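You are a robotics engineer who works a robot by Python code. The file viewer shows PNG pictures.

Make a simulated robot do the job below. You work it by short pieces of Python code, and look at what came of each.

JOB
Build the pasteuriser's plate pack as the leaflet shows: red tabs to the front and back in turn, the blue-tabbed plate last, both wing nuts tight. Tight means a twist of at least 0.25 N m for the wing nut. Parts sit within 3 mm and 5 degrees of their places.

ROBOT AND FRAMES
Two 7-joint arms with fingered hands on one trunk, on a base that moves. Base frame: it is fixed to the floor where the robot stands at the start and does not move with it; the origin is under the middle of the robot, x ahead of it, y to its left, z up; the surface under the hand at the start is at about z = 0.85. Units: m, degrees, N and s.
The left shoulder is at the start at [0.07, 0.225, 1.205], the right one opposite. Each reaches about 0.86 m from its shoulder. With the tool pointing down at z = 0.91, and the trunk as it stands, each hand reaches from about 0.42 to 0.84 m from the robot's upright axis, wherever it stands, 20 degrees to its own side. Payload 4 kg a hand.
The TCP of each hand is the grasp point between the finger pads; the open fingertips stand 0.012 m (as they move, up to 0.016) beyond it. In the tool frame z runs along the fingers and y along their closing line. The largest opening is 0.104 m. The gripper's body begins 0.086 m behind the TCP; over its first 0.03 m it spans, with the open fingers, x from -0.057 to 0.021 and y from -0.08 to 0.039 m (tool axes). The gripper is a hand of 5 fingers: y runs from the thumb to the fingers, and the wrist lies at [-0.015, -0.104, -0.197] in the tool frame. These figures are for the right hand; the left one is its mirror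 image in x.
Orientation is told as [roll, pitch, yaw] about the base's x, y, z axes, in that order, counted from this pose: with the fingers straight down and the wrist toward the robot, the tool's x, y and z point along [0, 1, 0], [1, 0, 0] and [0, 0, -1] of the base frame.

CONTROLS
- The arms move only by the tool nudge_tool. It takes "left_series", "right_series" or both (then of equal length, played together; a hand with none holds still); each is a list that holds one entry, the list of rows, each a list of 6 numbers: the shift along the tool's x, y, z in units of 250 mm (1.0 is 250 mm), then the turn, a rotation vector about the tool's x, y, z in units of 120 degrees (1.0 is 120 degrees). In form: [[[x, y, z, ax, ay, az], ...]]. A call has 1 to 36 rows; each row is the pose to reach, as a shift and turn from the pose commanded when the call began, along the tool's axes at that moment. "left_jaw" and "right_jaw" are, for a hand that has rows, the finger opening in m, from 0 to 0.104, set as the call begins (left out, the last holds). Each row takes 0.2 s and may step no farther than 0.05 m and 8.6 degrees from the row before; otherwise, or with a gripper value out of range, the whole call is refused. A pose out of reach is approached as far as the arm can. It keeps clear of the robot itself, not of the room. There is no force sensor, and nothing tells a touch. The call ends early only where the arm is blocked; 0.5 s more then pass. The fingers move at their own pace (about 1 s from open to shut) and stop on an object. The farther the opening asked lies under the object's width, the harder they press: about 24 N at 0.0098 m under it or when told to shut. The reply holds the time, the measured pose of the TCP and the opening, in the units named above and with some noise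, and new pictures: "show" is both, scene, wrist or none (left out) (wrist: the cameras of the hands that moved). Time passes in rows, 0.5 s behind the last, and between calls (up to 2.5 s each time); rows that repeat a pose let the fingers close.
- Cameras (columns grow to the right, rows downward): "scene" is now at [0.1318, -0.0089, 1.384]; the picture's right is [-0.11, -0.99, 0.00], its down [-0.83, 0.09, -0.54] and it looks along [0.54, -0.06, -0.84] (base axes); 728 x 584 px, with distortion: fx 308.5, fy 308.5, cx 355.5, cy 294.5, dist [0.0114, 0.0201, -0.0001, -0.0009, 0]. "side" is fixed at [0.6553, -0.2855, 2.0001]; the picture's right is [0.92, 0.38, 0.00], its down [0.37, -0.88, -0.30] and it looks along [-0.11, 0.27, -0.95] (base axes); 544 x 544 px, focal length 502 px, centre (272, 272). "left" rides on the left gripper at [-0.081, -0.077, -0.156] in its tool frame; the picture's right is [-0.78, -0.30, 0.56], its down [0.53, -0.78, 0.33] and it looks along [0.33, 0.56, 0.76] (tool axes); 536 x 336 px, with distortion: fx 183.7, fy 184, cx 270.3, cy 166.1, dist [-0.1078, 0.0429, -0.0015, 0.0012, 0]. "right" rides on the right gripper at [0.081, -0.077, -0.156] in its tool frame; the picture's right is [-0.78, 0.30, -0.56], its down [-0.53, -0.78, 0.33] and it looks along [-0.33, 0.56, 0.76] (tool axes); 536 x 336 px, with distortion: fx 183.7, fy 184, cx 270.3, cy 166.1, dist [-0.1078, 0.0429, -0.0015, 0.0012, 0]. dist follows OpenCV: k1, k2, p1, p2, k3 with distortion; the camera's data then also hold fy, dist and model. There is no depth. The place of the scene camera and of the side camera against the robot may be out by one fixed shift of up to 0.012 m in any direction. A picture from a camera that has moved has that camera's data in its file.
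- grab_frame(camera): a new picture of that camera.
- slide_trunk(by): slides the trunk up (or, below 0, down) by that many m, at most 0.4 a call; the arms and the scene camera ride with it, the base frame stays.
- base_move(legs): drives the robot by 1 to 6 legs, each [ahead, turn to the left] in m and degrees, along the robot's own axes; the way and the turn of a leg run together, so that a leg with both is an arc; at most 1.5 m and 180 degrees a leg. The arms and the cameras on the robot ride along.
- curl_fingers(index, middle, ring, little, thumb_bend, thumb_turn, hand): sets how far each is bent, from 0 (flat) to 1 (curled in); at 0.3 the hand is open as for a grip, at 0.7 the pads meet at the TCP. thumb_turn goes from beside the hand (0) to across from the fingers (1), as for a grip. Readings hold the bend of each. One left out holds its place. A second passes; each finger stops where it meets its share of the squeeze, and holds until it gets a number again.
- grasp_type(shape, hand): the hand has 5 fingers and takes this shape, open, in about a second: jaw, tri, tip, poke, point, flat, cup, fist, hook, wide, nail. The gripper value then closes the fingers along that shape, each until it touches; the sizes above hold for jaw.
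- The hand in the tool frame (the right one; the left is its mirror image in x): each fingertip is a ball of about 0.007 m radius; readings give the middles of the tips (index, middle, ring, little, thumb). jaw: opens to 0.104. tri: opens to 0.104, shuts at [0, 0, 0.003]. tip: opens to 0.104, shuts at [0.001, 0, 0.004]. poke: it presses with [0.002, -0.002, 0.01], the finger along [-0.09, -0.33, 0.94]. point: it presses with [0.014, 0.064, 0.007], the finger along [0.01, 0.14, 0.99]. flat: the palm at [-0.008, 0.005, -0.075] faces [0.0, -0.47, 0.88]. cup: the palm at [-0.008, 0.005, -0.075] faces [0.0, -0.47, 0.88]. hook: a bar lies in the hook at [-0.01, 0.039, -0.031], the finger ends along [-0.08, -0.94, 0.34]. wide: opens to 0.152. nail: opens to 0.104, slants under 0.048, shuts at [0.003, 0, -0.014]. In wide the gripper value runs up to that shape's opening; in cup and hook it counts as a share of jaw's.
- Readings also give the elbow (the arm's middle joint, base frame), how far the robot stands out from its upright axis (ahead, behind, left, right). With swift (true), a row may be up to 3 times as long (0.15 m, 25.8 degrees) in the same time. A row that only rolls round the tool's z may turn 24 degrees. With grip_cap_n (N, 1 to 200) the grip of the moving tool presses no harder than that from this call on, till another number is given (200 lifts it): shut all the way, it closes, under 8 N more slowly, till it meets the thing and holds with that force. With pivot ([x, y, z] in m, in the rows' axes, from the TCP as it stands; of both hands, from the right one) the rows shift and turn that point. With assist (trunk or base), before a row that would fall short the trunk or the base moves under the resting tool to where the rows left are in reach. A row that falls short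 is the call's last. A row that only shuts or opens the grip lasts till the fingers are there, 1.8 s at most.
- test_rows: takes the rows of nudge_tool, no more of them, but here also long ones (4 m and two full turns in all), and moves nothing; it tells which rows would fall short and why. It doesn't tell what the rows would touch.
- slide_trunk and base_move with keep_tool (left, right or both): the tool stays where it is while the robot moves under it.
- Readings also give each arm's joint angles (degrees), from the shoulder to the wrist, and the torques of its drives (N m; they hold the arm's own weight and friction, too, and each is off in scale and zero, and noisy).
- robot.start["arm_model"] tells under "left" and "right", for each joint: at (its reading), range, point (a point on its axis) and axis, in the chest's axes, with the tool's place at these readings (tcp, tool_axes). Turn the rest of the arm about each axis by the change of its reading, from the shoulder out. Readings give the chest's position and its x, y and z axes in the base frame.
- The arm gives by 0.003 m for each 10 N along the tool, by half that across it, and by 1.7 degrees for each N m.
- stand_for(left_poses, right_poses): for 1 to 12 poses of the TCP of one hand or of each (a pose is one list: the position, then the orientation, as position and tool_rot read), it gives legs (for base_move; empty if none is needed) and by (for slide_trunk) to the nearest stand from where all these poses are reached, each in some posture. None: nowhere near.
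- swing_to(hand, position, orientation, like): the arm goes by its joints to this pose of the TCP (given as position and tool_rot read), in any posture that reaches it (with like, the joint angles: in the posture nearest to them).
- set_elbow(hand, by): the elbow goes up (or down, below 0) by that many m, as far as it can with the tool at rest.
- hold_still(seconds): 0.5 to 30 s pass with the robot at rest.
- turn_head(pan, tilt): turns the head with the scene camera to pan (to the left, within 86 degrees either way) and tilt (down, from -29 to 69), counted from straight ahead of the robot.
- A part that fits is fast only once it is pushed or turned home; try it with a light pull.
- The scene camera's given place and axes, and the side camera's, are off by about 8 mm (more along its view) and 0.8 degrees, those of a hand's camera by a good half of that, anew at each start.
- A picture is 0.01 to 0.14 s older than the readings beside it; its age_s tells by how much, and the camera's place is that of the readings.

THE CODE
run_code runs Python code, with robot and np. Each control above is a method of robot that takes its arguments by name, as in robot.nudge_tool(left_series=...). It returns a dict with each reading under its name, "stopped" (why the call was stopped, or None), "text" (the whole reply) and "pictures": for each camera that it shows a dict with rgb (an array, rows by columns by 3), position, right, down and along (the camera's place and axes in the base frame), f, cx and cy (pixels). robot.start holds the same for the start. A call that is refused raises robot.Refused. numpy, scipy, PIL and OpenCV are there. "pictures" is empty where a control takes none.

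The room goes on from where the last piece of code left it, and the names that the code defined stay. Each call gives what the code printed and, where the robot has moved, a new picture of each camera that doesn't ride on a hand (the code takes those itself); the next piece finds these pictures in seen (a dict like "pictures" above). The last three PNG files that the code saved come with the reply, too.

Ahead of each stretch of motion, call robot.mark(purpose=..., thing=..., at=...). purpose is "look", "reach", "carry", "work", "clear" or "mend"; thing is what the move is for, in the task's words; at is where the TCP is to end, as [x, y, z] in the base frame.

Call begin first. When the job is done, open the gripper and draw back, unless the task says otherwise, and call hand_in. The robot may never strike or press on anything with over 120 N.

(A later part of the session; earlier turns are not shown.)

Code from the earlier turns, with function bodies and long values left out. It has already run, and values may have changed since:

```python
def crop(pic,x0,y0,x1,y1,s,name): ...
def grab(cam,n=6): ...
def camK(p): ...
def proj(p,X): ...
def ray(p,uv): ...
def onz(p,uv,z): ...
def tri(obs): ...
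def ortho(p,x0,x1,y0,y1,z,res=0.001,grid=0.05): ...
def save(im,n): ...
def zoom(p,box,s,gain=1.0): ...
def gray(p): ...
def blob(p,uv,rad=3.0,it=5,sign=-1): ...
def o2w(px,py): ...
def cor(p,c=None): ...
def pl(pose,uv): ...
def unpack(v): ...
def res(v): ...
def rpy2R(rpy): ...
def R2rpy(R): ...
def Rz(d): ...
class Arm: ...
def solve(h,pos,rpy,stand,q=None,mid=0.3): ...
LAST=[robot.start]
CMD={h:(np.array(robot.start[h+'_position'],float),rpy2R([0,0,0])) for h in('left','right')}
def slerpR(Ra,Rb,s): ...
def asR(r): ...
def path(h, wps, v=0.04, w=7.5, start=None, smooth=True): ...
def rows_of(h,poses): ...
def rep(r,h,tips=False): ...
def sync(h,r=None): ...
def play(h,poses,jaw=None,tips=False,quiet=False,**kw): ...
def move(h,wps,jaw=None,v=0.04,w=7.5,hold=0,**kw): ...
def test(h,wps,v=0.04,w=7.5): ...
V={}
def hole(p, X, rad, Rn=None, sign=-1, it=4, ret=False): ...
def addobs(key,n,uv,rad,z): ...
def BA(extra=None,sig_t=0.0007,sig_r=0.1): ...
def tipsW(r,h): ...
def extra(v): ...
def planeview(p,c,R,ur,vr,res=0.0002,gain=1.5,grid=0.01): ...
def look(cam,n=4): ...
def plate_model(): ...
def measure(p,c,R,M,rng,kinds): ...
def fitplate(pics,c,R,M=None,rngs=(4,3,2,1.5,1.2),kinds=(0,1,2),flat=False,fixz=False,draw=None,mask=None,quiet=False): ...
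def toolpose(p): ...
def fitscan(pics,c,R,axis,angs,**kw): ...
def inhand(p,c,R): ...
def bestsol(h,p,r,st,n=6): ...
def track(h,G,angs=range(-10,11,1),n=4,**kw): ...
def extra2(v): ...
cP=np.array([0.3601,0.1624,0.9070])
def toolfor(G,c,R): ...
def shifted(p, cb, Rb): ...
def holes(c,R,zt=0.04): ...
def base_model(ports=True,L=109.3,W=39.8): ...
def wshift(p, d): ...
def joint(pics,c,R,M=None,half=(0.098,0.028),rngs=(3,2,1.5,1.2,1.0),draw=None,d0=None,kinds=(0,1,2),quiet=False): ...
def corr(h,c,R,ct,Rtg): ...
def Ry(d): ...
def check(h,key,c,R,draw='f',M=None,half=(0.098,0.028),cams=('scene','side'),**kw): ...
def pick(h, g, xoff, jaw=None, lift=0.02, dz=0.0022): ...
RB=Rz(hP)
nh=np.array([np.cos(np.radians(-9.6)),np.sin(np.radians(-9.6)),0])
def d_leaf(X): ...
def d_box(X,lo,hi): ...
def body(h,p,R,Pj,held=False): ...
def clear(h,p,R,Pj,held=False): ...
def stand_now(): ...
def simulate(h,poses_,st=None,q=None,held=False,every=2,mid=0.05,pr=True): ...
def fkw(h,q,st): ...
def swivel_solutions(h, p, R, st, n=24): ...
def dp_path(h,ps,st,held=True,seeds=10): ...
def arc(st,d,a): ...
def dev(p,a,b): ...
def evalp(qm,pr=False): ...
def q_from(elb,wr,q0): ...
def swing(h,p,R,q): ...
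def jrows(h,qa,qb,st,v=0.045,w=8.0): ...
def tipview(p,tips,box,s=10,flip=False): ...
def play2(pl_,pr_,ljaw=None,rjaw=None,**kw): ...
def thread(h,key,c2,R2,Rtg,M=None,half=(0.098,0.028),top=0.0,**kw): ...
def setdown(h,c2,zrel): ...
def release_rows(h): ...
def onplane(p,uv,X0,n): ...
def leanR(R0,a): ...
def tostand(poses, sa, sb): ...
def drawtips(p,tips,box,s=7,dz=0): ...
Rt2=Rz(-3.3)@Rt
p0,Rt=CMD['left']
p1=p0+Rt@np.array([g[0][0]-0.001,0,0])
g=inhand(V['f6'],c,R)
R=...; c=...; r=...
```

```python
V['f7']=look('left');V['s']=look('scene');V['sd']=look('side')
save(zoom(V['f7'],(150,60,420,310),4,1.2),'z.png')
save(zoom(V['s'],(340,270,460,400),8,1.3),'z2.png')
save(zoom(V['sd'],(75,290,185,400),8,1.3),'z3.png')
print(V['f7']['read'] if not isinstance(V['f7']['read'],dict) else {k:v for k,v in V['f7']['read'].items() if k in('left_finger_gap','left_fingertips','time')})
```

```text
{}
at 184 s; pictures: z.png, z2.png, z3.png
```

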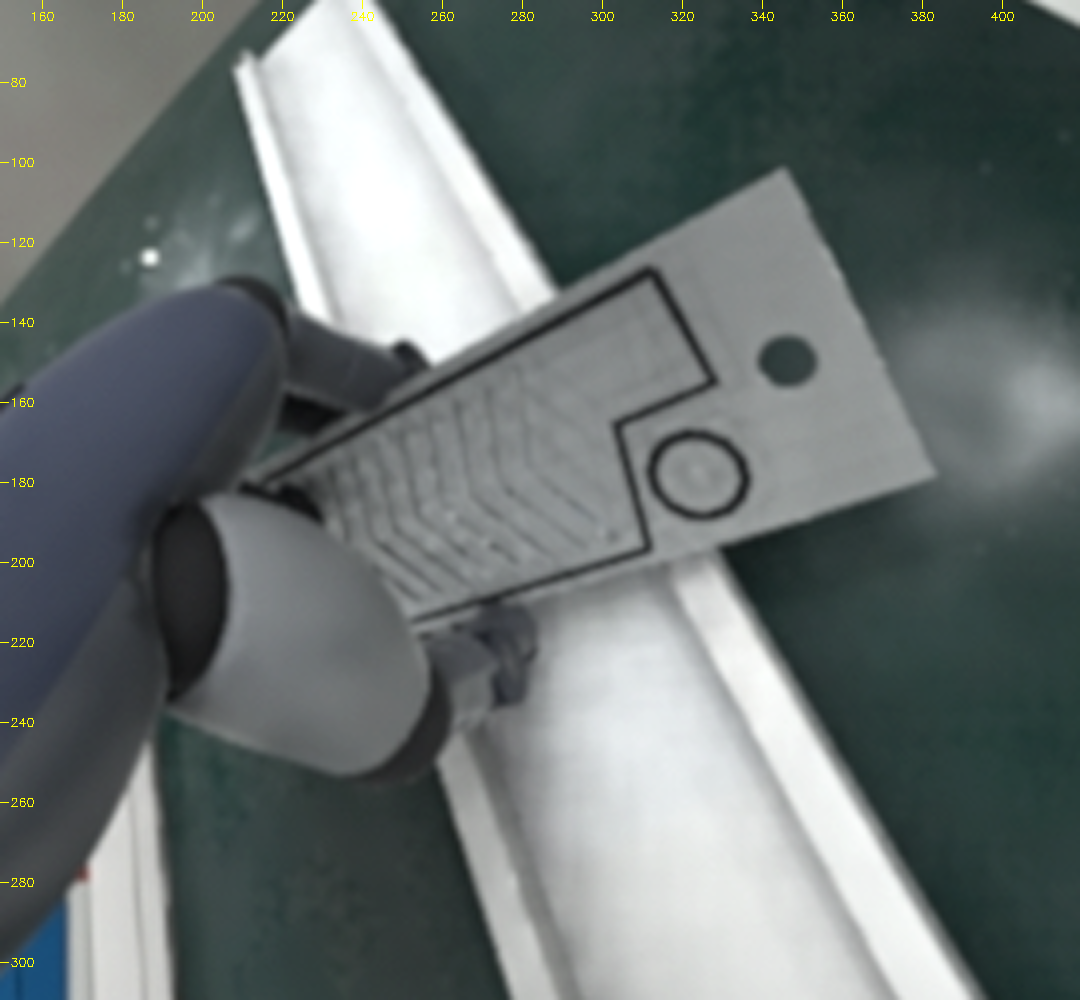

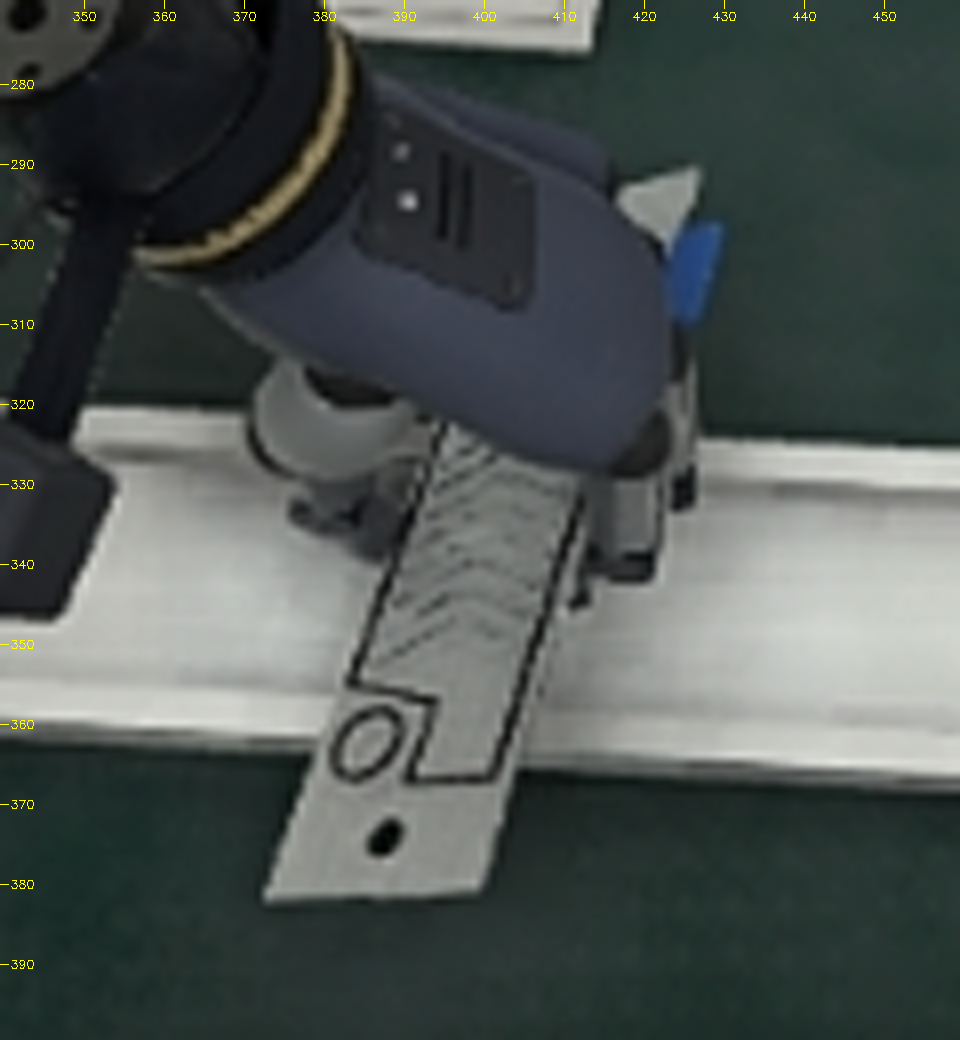

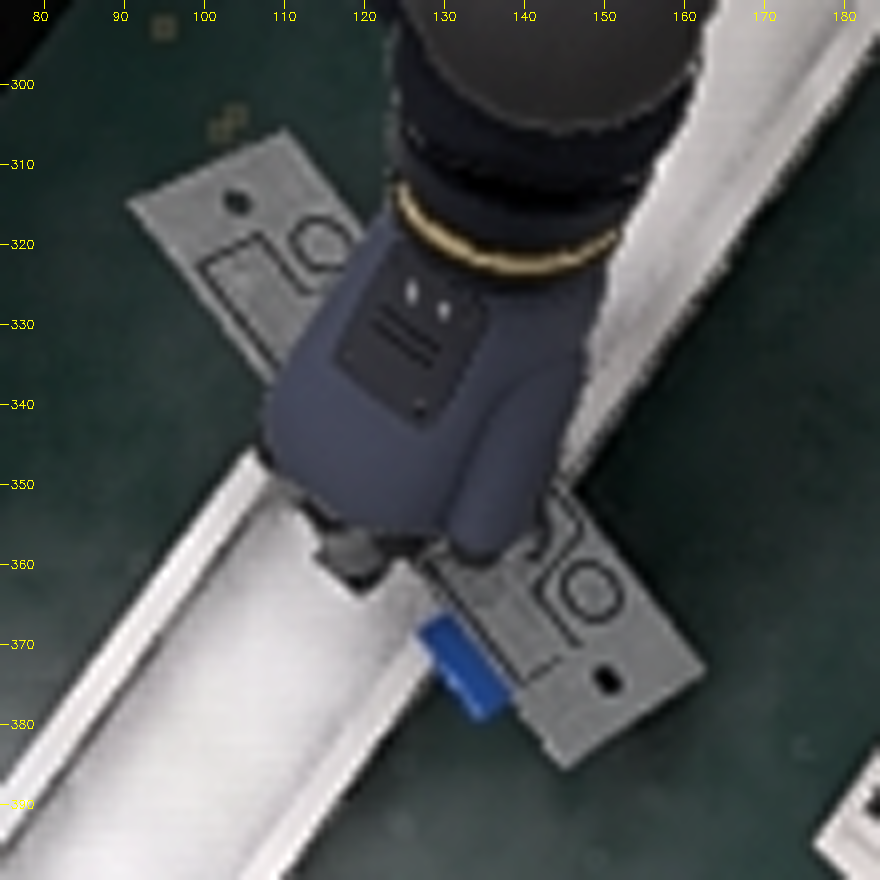

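```python
best=None
pt,Rt=toolpose(V['f7'])
robot.mark(purpose='mend',thing='blue-tabbed plate',at=[float(x) for x in CMD['left'][0]])
p0,Rt=CMD['left']
r=move('left',[(p0+[0,0,0.001],None)],jaw=0.076,hold=1,tips=True)
V['f8']=look('left');V['s']=look('scene');V['sd']=look('side')
save(zoom(V['f8'],(150,60,420,310),4,1.2),'z.png')
save(zoom(V['s'],(340,270,460,400),8,1.3),'z2.png')
```

```text
t 186.1 left pos [ 0.2989 -0.2441  0.8636] rot [0.4, 0.6, -102.7] gap 0.0782 err mm [ 0.9  2.8 -2.6] deg [ 0.5 -0.5  0.2] stopped None
   q [41.0, 8.3, -60.7, 101.2, 60.9, -80.1, -30.5] elbow [0.2219, 0.1246, 0.9631] chest [-0.0726, -0.1289, 1.2051] tq [12.3, -3.58, 3.3, 3.51, 0.34, 0.56, -0.03]
   bend [0.4, 0.4, 0.95, 0.96, 0.39, 0.99] tips [[-0.0093, 0.0462, 0.0038], [0.0086, 0.0459, 0.0041], [0.0237, -0.0062, -0.0553], [0.0368, -0.008, -0.0614], [-0.0002, -0.0454, 0.0028]]
at 186 s; pictures: scene, side, z.png, z2.png
```

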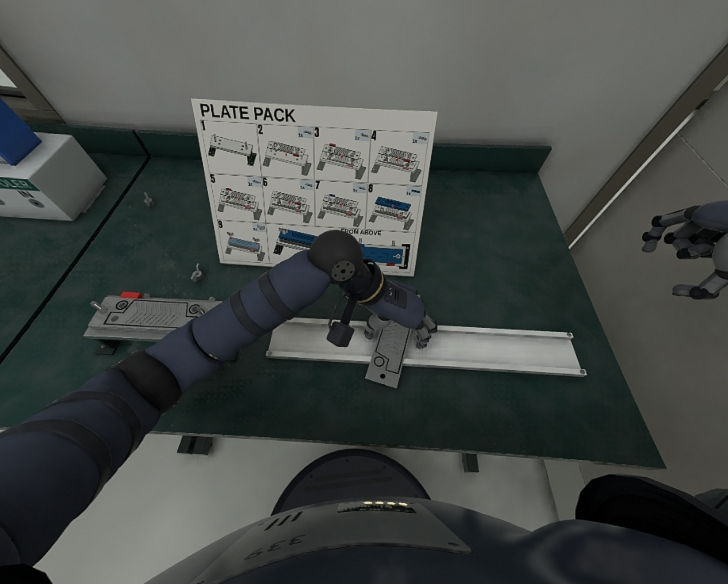

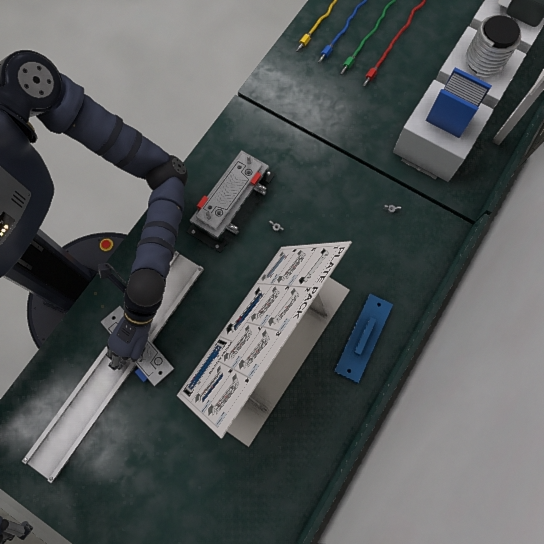

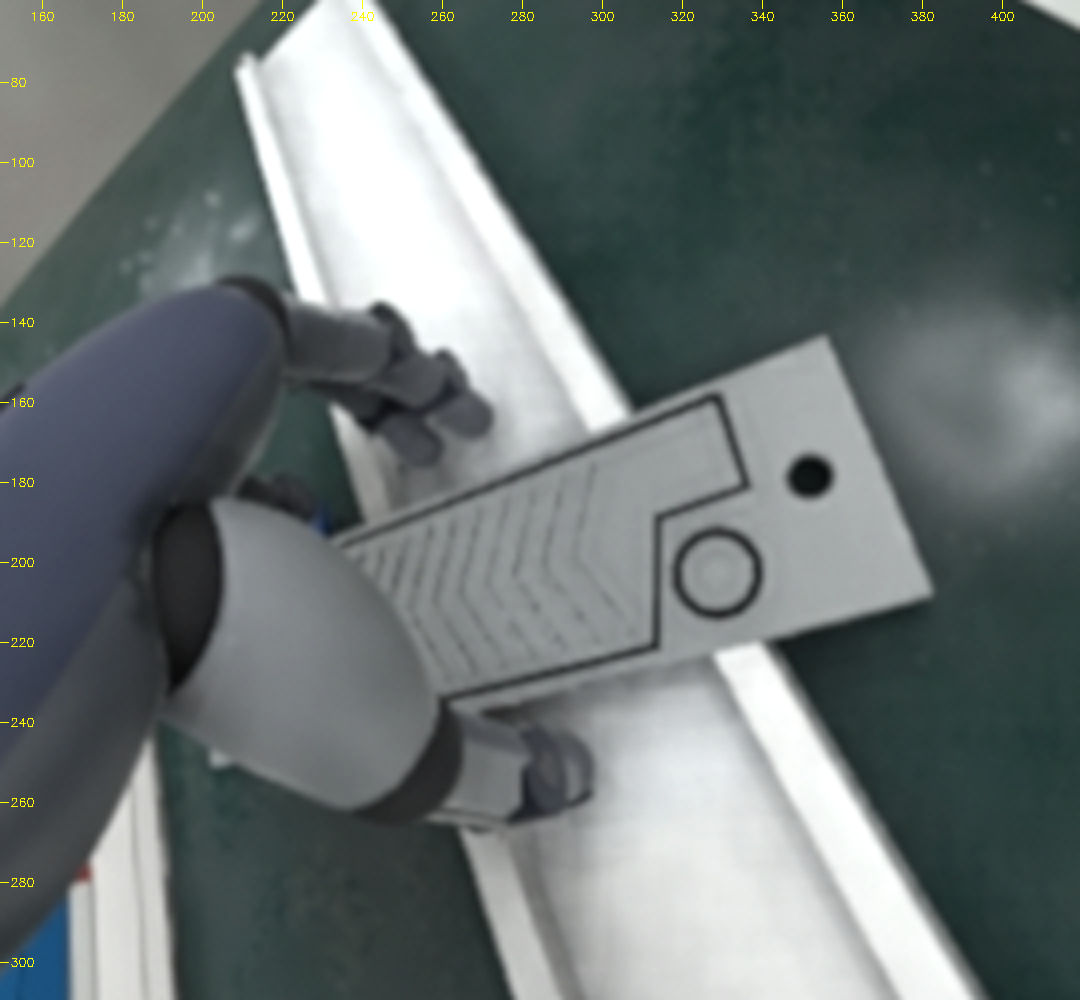

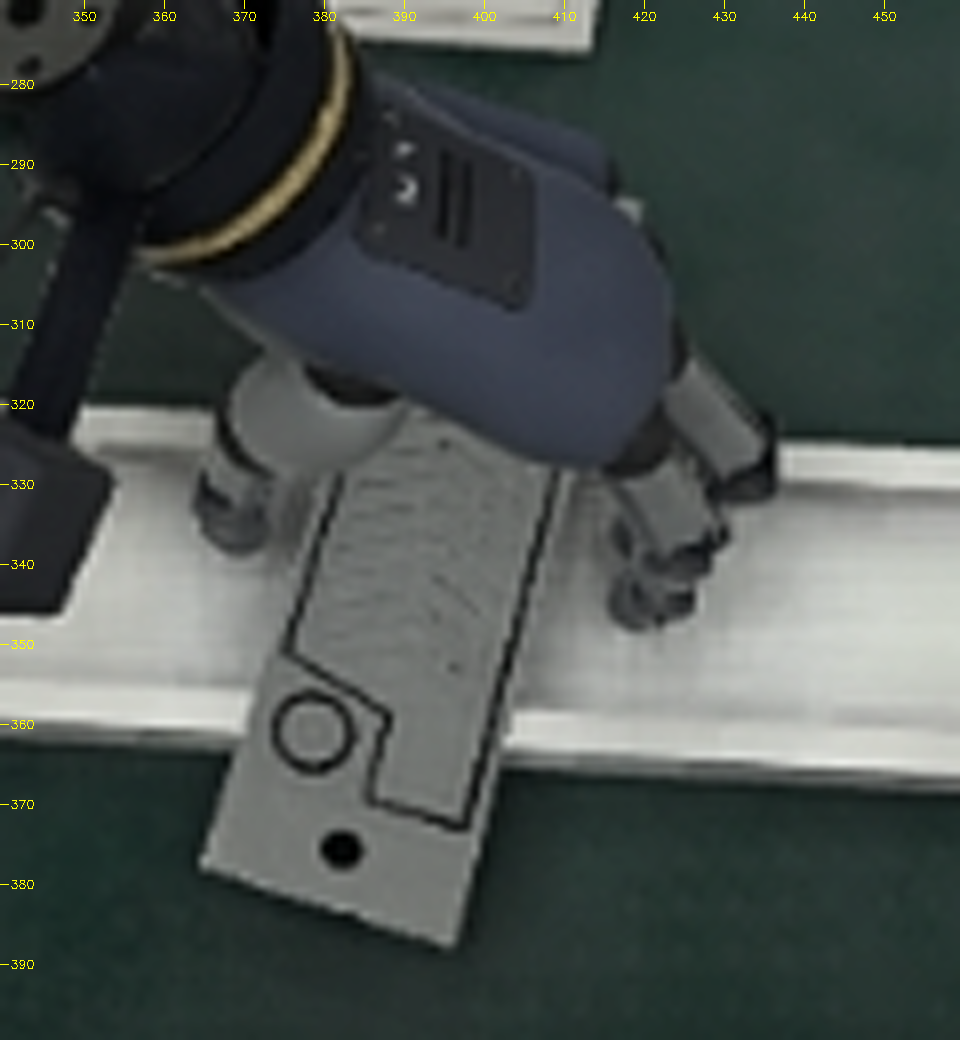

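```python
c0,R0_=fitscan([V['sd']],np.array([0.303,-0.241,0.860]),Rz(-24),np.array([0,0,1.]),np.arange(-5,5.1,1),flat=True,fixz=True)
c,R=fitplate([V['f8']],c0,R0_,flat=True,draw='d');g=inhand(V['f8'],c,R);print(g[0]*1000,g[1][:,0],c@nh)
```

```text
fit n [175] med px 0.19 c [ 0.3075 -0.2464  0.86  ] heading -24.29 u-slope -0.00 v-slope -0.00
fit n [160] med px 0.10 c [ 0.3076 -0.2464  0.8618] heading -24.55 u-slope 0.00 v-slope 0.00
[ 8.78994843 -0.37156291  1.8402499 ] [0.9788161  0.20469141 0.00452437] 0.34436762672491894
at 186 s; pictures: d0.png
```

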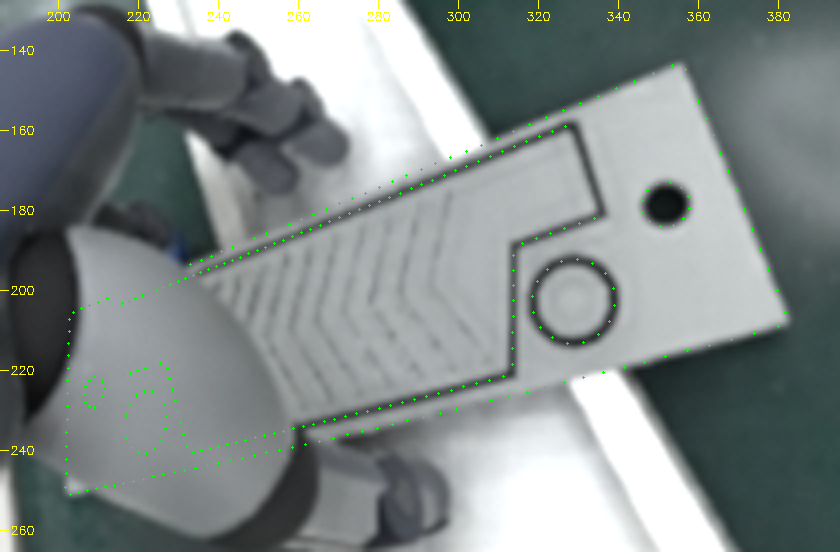

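```python
p0,Rt=CMD['left'];Rt2=Rz(-11.6)@Rt
p1=p0+Rt@np.array([g[0][0],g[0][1],0])-Rt2[:,0]*0.003
r=move('left',[(p0+[0,0,0.012],None,0.012),(p1+[0,0,0.028],Rt2,0.012)],w=6)
r=robot.grasp_type(shape='nail',hand='left');LAST[0]=r
r=move('left',[(p1+[0,0,0.024],None,0.004),(p1+[0,0,0.008],None,0.006)],jaw=0.06,tips=True)
V['f9']=look('left');c,R=fitplate([V['f9']],c,R,flat=True,draw='d');g=inhand(V['f9'],c,R);print(g[0]*1000,g[1][:,0])
```

```text
t 187.3 left pos [ 0.3041 -0.2452  0.8921] rot [0.0, 0.4, -114.8] gap 0.0782 err mm [ 0.2  2.  -2.1] deg [ 0.4 -0.2 -0.3] stopped None
   q [46.5, 5.8, -59.6, 96.5, 70.7, -85.5, -41.2] elbow [0.2468, 0.1093, 0.9824] chest [-0.0727, -0.1288, 1.2051] tq [13.99, -5.04, 4.15, 3.54, 0.5, 0.58, -0.09]
t 189.5 left pos [ 0.3058 -0.2458  0.8716] rot [0.0, 0.4, -114.8] gap 0.061 err mm [ 1.9  1.4 -2.6] deg [ 0.4 -0.2 -0.3] stopped None
   q [44.9, 6.3, -60.6, 95.2, 69.7, -83.6, -43.2] elbow [0.2389, 0.1097, 0.9782] chest [-0.0725, -0.129, 1.2051] tq [13.52, -4.14, 3.9, 3.61, 0.43, 0.65, -0.03]
   bend [0.51, 0.93, 0.95, 0.96, 0.38, 1.0] tips [[0.0007, 0.0368, -0.0057], [0.0095, -0.0025, -0.0473], [0.0237, -0.0062, -0.0553], [0.0368, -0.008, -0.0614], [-0.0002, -0.0378, -0.0043]]
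fit n [155] med px 0.10 c [ 0.3084 -0.246   0.8621] heading -24.42 u-slope 0.00 v-slope -0.00
[2.54316652 0.41234477 9.52407382] [ 9.99992208e-01 -3.84324218e-03  9.02074078e-04]
at 190 s; pictures: scene, side, d0.png
```

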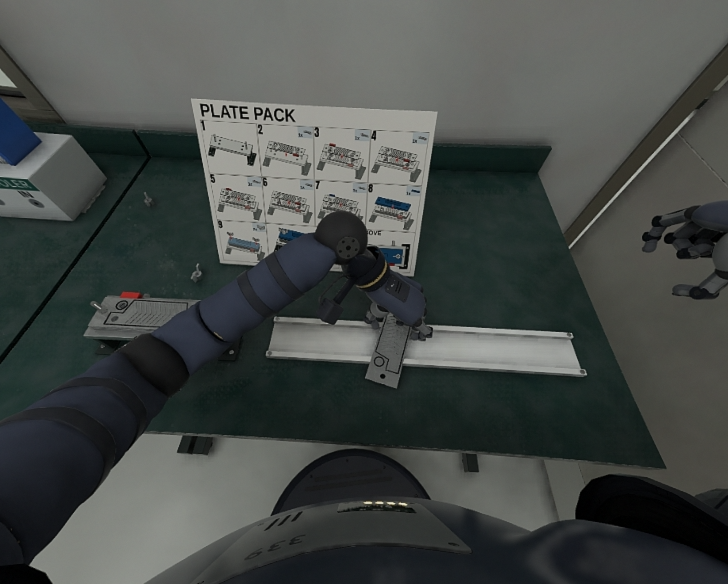

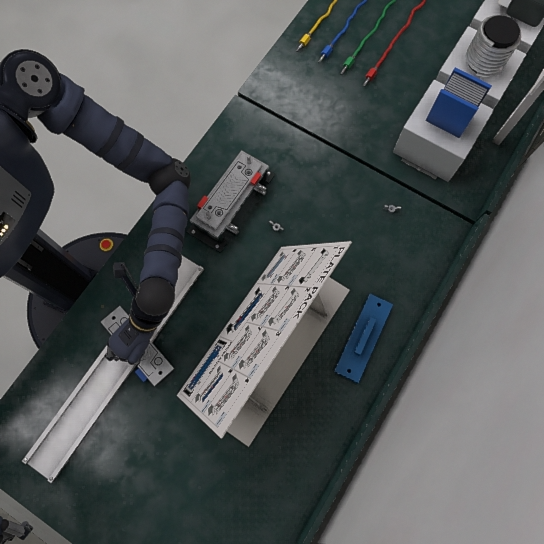

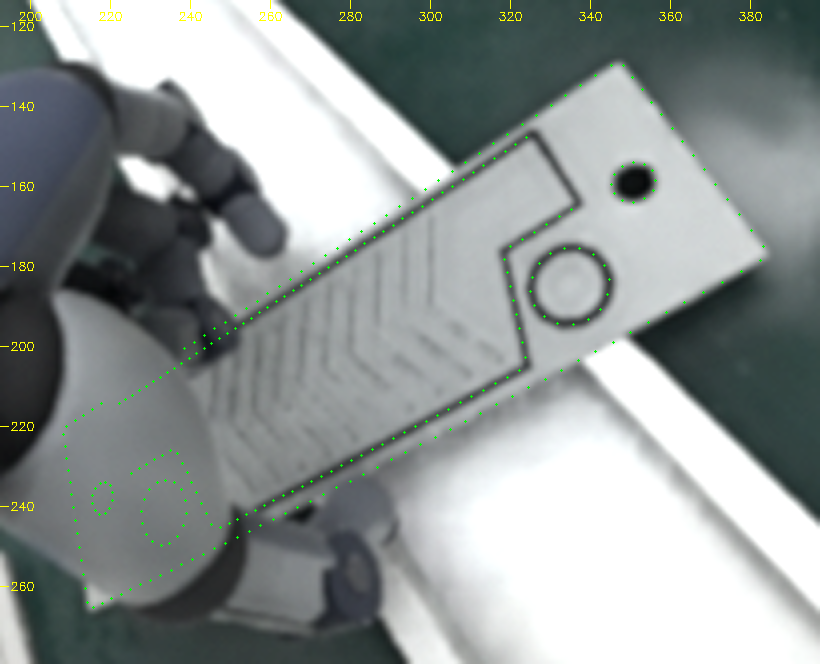

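```python
p0,Rt=CMD['left'];p1=p0+Rt@np.array([g[0][0]-0.003,g[0][1]+0.0003,0]);p1[2]=p0[2]-g[0][2]-0.0030
r=move('left',[(p1,None,0.0045)],tips=True)
V['f10']=look('left',6);c,R=fitplate([V['f10']],c,R,flat=True);g=inhand(V['f10'],c,R);print(g[0]*1000,g[1][:,0])
c_,R_=fitplate([V['f10']],c,R);print(inhand(V['f10'],c_,R_)[0]*1000)
```

```text
t 190.5 left pos [ 0.3021 -0.2452  0.8601] rot [0.0, 0.5, -114.7] gap 0.0596 err mm [-1.1  2.5 -1.6] deg [ 0.5 -0.2 -0.2] stopped None
   q [43.9, 6.4, -61.3, 94.4, 68.8, -82.4, -44.2] elbow [0.2367, 0.1143, 0.9742] chest [-0.0727, -0.129, 1.2051] tq [13.54, -3.84, 3.99, 3.78, 0.35, 0.68, -0.03]
   bend [0.5, 0.93, 0.95, 0.96, 0.38, 1.0] tips [[-0.0003, 0.0375, -0.005], [0.0095, -0.0025, -0.0473], [0.0237, -0.0062, -0.0553], [0.0368, -0.008, -0.0614], [0.0003, -0.0374, -0.0057]]
fit n [158] med px 0.10 c [ 0.3075 -0.2468  0.8615] heading -24.58 u-slope 0.00 v-slope -0.00
[ 3.90743947 -0.81388458 -3.20074229] [ 0.99999532 -0.00213057  0.00219701]
fit n [157] med px 0.10 c [ 0.3075 -0.2469  0.8613] heading -24.47 u-slope 0.31 v-slope -0.39
[ 3.90250753 -0.70174895 -3.0006783 ]
at 191 s; pictures: scene, side
```

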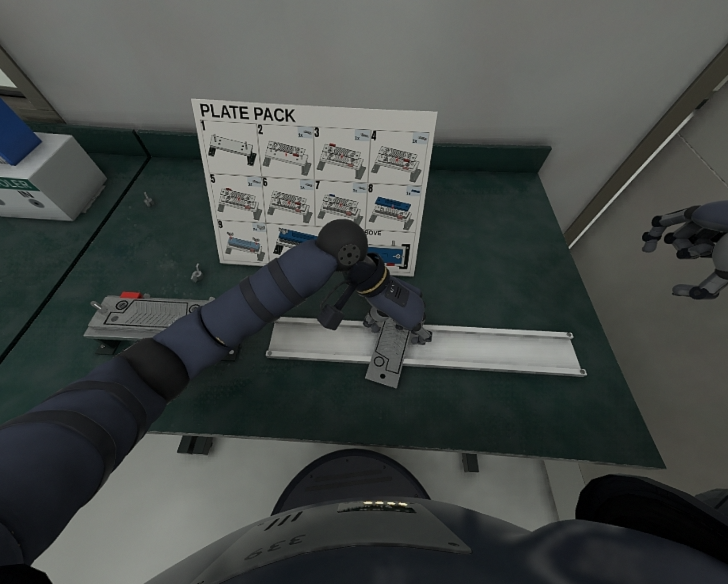

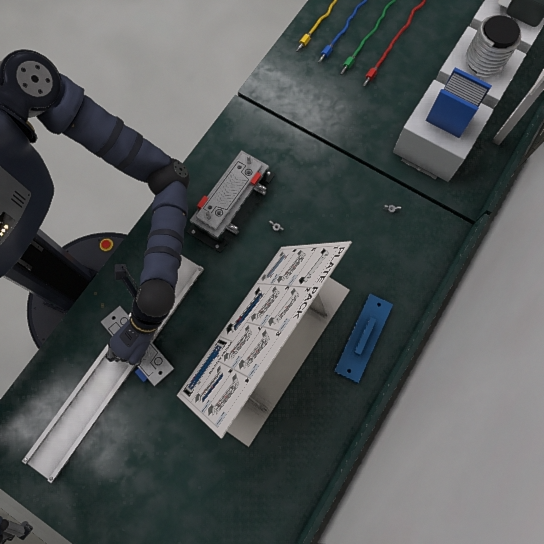

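```python
p0,Rt=CMD['left'];p1=p0+Rt@np.array([0.0006,-0.0003,0.0005])
r=move('left',[(p1,None,0.002)],jaw=0.0,hold=3,tips=True,grip_cap_n=200)
if 0.046<r['left_finger_gap']<0.056:
    GF=g;pc,c,R,GF=track('left',GF)
    robot.mark(purpose='carry',thing='blue-tabbed plate',at=[0.36,0.162,0.926])
    r=move('left',[(p1+[0,0,0.014],None,0.0035)],tips=True)
    pc,c,R,GF=track('left',GF,draw='c')
```

```text
t 192.0 left pos [ 0.3042 -0.2456  0.8599] rot [0.0, 0.5, -114.8] gap 0.0497 err mm [ 0.3  2.1 -1.3] deg [ 0.5 -0.2 -0.3] stopped None
   q [44.0, 6.3, -61.3, 94.3, 68.9, -82.5, -44.3] elbow [0.2367, 0.1143, 0.9742] chest [-0.0727, -0.129, 1.2051] tq [14.02, -4.26, 3.6, 3.49, 0.32, 0.46, -0.03]
   bend [0.58, 0.98, 0.99, 1.0, 0.39, 1.0] tips [[-0.0008, 0.0316, -0.0134], [0.0082, -0.0039, -0.0535], [0.025, -0.0063, -0.0622], [0.0362, -0.0072, -0.0662], [-0.0009, -0.0321, -0.0126]]
fit n [155] med px 0.11 c [ 0.3077 -0.2476  0.8618] heading -23.56 u-slope 0.24 v-slope -1.00
in hand [ 2.6  1.1 -3.2] u axis [ 1.    -0.021 -0.001] n [-0.002 -0.027 -1.   ]
t 193.2 left pos [ 0.304  -0.2453  0.8729] rot [0.0, 0.4, -114.7] gap 0.0519 err mm [ 0.1  2.4 -2.3] deg [ 0.4 -0.2 -0.2] stopped None
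   q [45.0, 6.3, -60.6, 95.4, 69.7, -83.7, -42.9] elbow [0.2411, 0.1121, 0.9785] chest [-0.0725, -0.129, 1.2051] tq [14.48, -4.9, 4.49, 3.87, 0.55, 0.56, -0.04]
   bend [0.58, 1.0, 1.0, 1.0, 0.4, 1.0] tips [[-0.0007, 0.0319, -0.0115], [0.0097, -0.0021, -0.0583], [0.0252, -0.0039, -0.0665], [0.0368, -0.0046, -0.0705], [-0.001, -0.0301, -0.0118]]
fit n [157] med px 0.10 c [ 0.3057 -0.2477  0.8749] heading -24.51 u-slope 0.54 v-slope -1.00
in hand [ 2.3  1.7 -2.8] u axis [ 1.    -0.002 -0.011] n [-0.011 -0.025 -1.   ]
at 193 s; pictures: scene, side, c0.png
```

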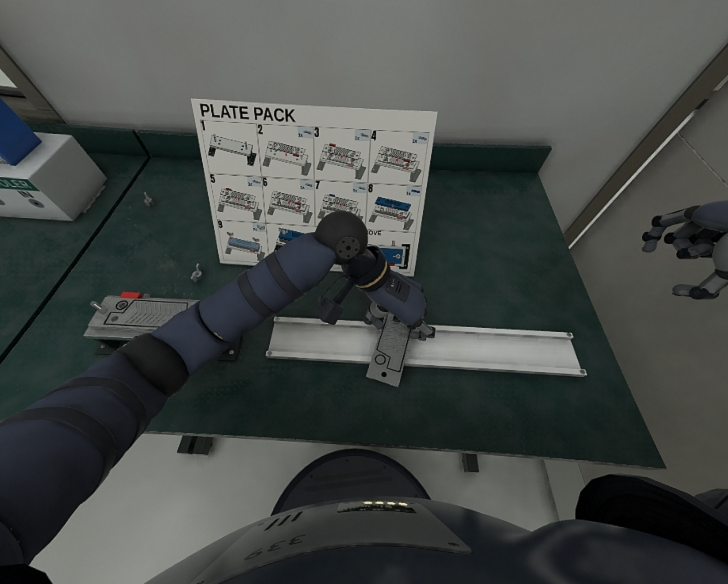

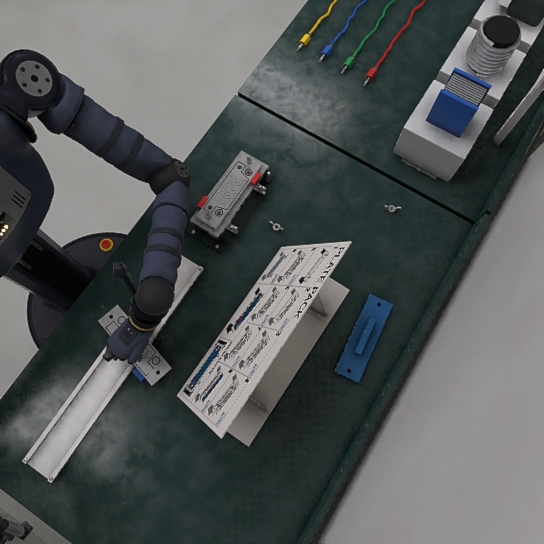

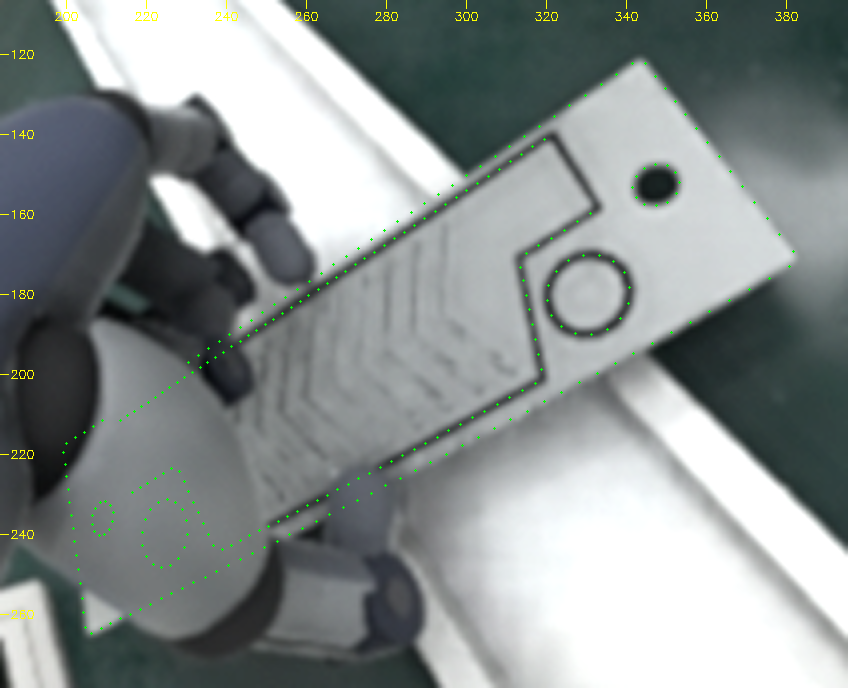

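```python
p0,Rt=CMD['left']
pH,RH=toolfor(GF,cP+[0,0,0.052],RB);print(pH,R2rpy(RH))
wps=[(p0+[0,0.005,0.03],None,0.015),((0.31,-0.17,0.965),[0,0,-95],0.03),((0.33,-0.02,0.99),[0,0,-52]),(pH+[-0.002,-0.02,0.025],RH)]
ps=path('left',wps,v=0.036,w=7.0);q,w=simulate('left',ps,held=True,pr=False)
t=robot.test_rows(left_series=[rows_of('left',ps+path('left',[(pH,RH),(pH-[0,0,0.035],RH)],start=ps[-1]))]);print(len(ps),w,t['text'][:200])
if 'every row' in t['text'] and w>30:
    r=play('left',ps,tips=True)
    pc,c,R,GF=track('left',GF)
    if r['left_finger_gap']>0.046:
        pH,RH=toolfor(GF,cP+[0,0,0.052],RB);print(pH,R2rpy(RH))
        r=move('left',[(pH,RH)],v=0.012)
        c2,R2=check('left','f11',cP+[0,0,0.052],RB)
```

```text
[0.35797451 0.16041229 0.95626572] [-0.61704307  1.40729078 -9.81602722]
21 48 every row is in reach
left fingertips at the last pose, as now bent (base frame): [[0.39, 0.156, 0.935], [0.359, 0.171, 0.982], [0.36, 0.187, 0.989], [0.362, 0.199, 0.994], [0.328, 0.167, 0.936]]
t 197.9 left pos [0.3569 0.1428 0.9829] rot [0.0, 1.3, -9.9] gap 0.0519 err mm [0.9 2.4 1.6] deg [ 0.6 -0.2 -0.1] stopped None
   q [16.1, 57.4, -8.4, 136.8, 51.9, -90.1, 34.3] elbow [0.0707, 0.3693, 1.0359] chest [-0.0724, -0.1299, 1.2055] tq [9.0, 7.08, 4.13, 1.22, -0.51, 0.63, 0.0]
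   bend [0.58, 1.0, 1.0, 1.0, 0.4, 1.0] tips [[-0.0007, 0.0319, -0.0115], [0.0097, -0.0021, -0.0583], [0.0252, -0.0039, -0.0665], [0.0368, -0.0046, -0.0705], [-0.001, -0.0301, -0.0118]]
fit n [142] med px 0.10 c [0.358  0.1446 0.9848] heading 80.17 u-slope 0.86 v-slope 0.37
in hand [ 2.2  1.6 -2.9] u axis [ 1.    -0.001 -0.013] n [-0.013 -0.015 -1.   ]
[0.35810905 0.16043848 0.95611734] [-0.74439302  0.87429031 -9.73984006]
t 198.9 left pos [0.3576 0.1623 0.9575] rot [0.2, 0.7, -10.0] gap 0.0519 err mm [-0.5  1.9  1.4] deg [ 0.9 -0.3 -0.3] stopped None
   q [6.5, 59.5, -3.7, 134.7, 50.5, -82.5, 30.7] elbow [0.0424, 0.3785, 1.0397] chest [-0.0724, -0.1299, 1.2055] tq [8.57, 7.89, 4.82, 2.3, -0.44, 0.7, -0.01]
joint c [0.3612 0.1645 0.96  ] heading 80.00 u-slope 1.04 v-slope -0.23
  left hole (along+left, across+front, above tip): [ 2.2 -1.2 14.5]  right hole: [ 2.3 -0.3 11.4]
   left (65, 0.1, 145, 0.1) [ 0.6  0.1 -0.8] [ 0.02 -0.07 -0.01]
   scene (101, 0.1, 165, 0.12) [0.5 0.3 0.9] [-0.    0.04 -0.13]
   side (82, 0.11, 174, 0.1) [ 0.4  1.  -0.4] [-0.01  0.01 -0.01]
joint c [0.3609 0.1643 0.9595] heading 80.11 u-slope 1.10 v-slope -0.24
  left hole (along+left, across+front, above tip): [ 2.  -0.8 14.1]  right hole: [ 2.  -0.2 10.8]
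at 199 s; pictures: scene, side, f0.png, f1.png, f2.png
```

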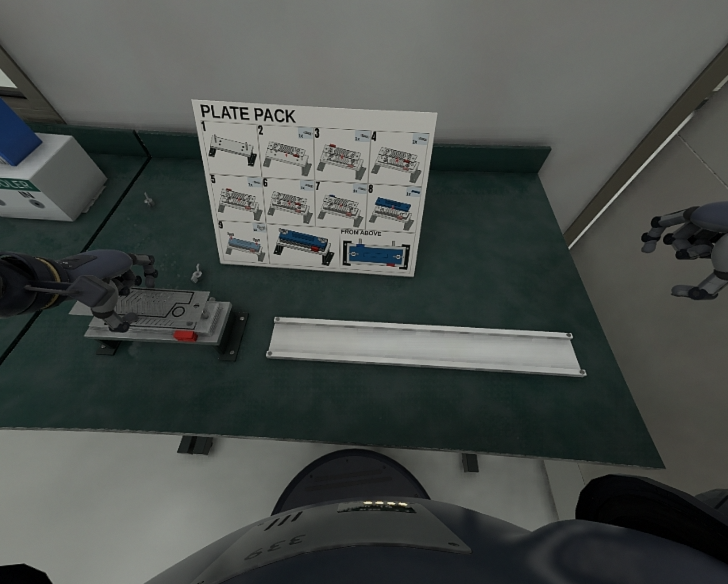

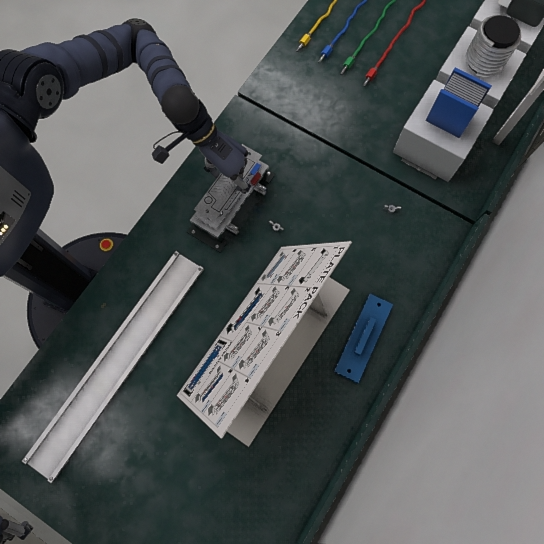

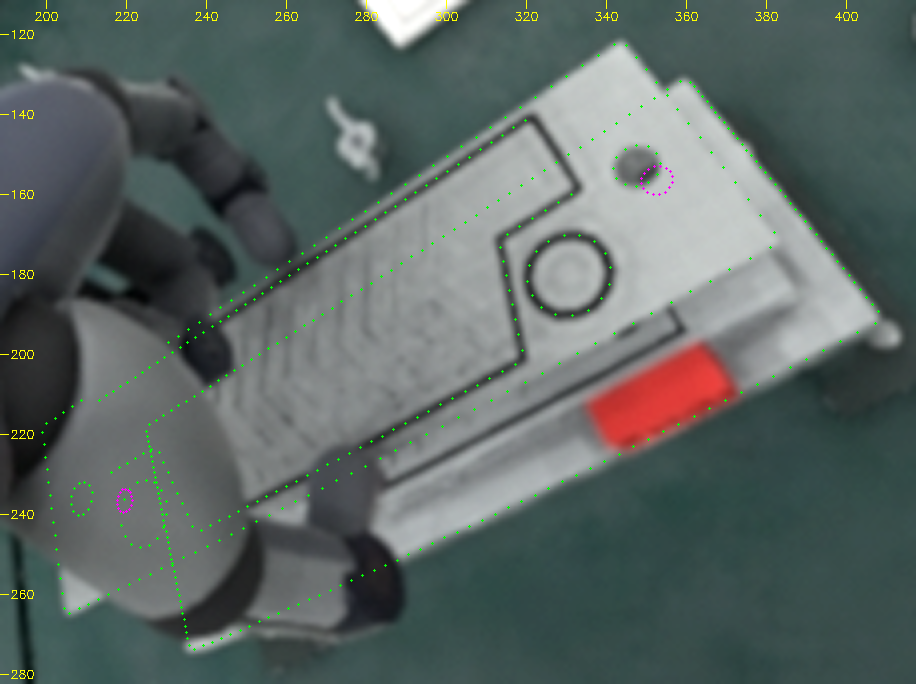

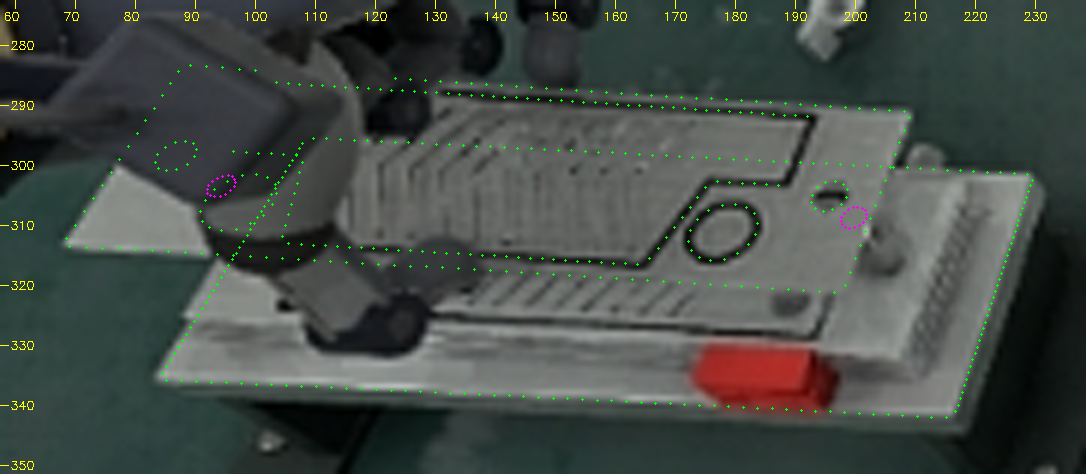

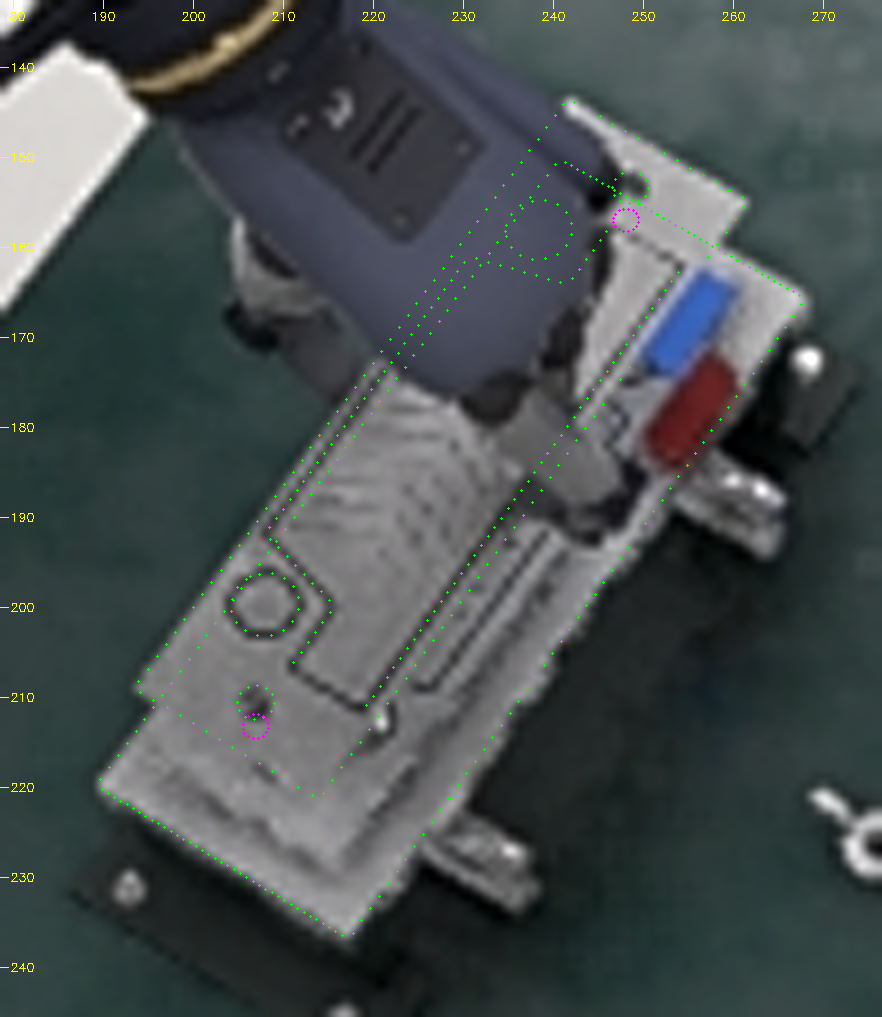

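```python
c2,R2,ok=thread('left','f12',c2,R2,RB);print(ok)
if ok:
    r=setdown('left',c2,0.9265)
    c3,R3=check('left','f13',cP+[0,0,0.0195],RB)
```

```text
t 200.4 left pos [0.3583 0.1603 0.937 ] rot [-1.2, 1.0, -9.6] gap 0.0519 err mm [1.  1.8 0.3] deg [ 0.6 -0.2 -0. ] stopped None
   q [2.8, 58.3, -3.5, 133.8, 48.4, -79.4, 30.4] elbow [0.0277, 0.3782, 1.0308] chest [-0.0723, -0.1299, 1.2055] tq [7.74, 7.68, 4.52, 2.19, -0.41, 0.84, -0.02]
   bend [0.58, 1.0, 1.0, 1.0, 0.4, 1.0] tips [[-0.0023, 0.0323, -0.0124], [0.0097, -0.0021, -0.0583], [0.0252, -0.0039, -0.0665], [0.0368, -0.0046, -0.0705], [-0.001, -0.0301, -0.0118]]
joint c [0.3604 0.1625 0.9384] heading 80.33 u-slope 0.00 v-slope -0.59
  left hole (along+left, across+front, above tip): [ 0.1 -0.2 -8.6]  right hole: [ 0.1 -0.3 -8.6]
   left (68, 0.1, 160, 0.1) [ 1.   1.2 -0.8] [-0.02 -0.03 -0.01]
   scene (94, 0.1, 161, 0.17) [ 1.   0.8 -0.6] [-0.1  -0.02 -0.11]
   side (72, 0.21, 190, 0.1) [ 0.5  0.9 -0.5] [-0.01  0.   -0.01]
joint c [0.36   0.1627 0.9394] heading 80.46 u-slope -0.06 v-slope -0.46
  left hole (along+left, across+front, above tip): [ 0.3  0.4 -7.7]  right hole: [ 0.3 -0.1 -7.5]
True
t 201.2 left pos [0.3573 0.1609 0.9255] rot [-1.2, 0.9, -9.8] gap 0.0525 err mm [0.  2.4 1.7] deg [ 0.6 -0.3 -0.2] stopped None
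   q [0.8, 57.8, -3.7, 133.1, 46.9, -77.3, 29.6] elbow [0.0229, 0.3723, 1.0305] chest [-0.0727, -0.1301, 1.2055] tq [7.1, 8.48, 5.41, 1.42, -0.55, 1.0, 0.07]
joint c [0.3607 0.1634 0.926 ] heading 80.74 u-slope -0.92 v-slope 0.02
  left hole (along+left, across+front, above tip): [  1.    0.2 -22.4]  right hole: [  1.1  -1.1 -19.6]
   left (72, 0.11, 165, 0.11) [ 0.4 -0.2 -1.3] [-0.01 -0.03 -0.07]
   scene (94, 0.09, 176, 0.1) [ 1.5  1.3 -1.4] [-0.06  0.02 -0.05]
   side (113, 0.23, 159, 0.1) [ 0.2  0.7 -1.2] [-0.02  0.01 -0.01]
joint c [0.3604 0.1634 0.9266] heading 80.81 u-slope -0.83 v-slope 0.26
  left hole (along+left, across+front, above tip): [  1.    0.6 -21.6]  right hole: [  1.   -0.9 -19.2]
at 201 s; pictures: scene, side, f0.png, f1.png, f2.png
```

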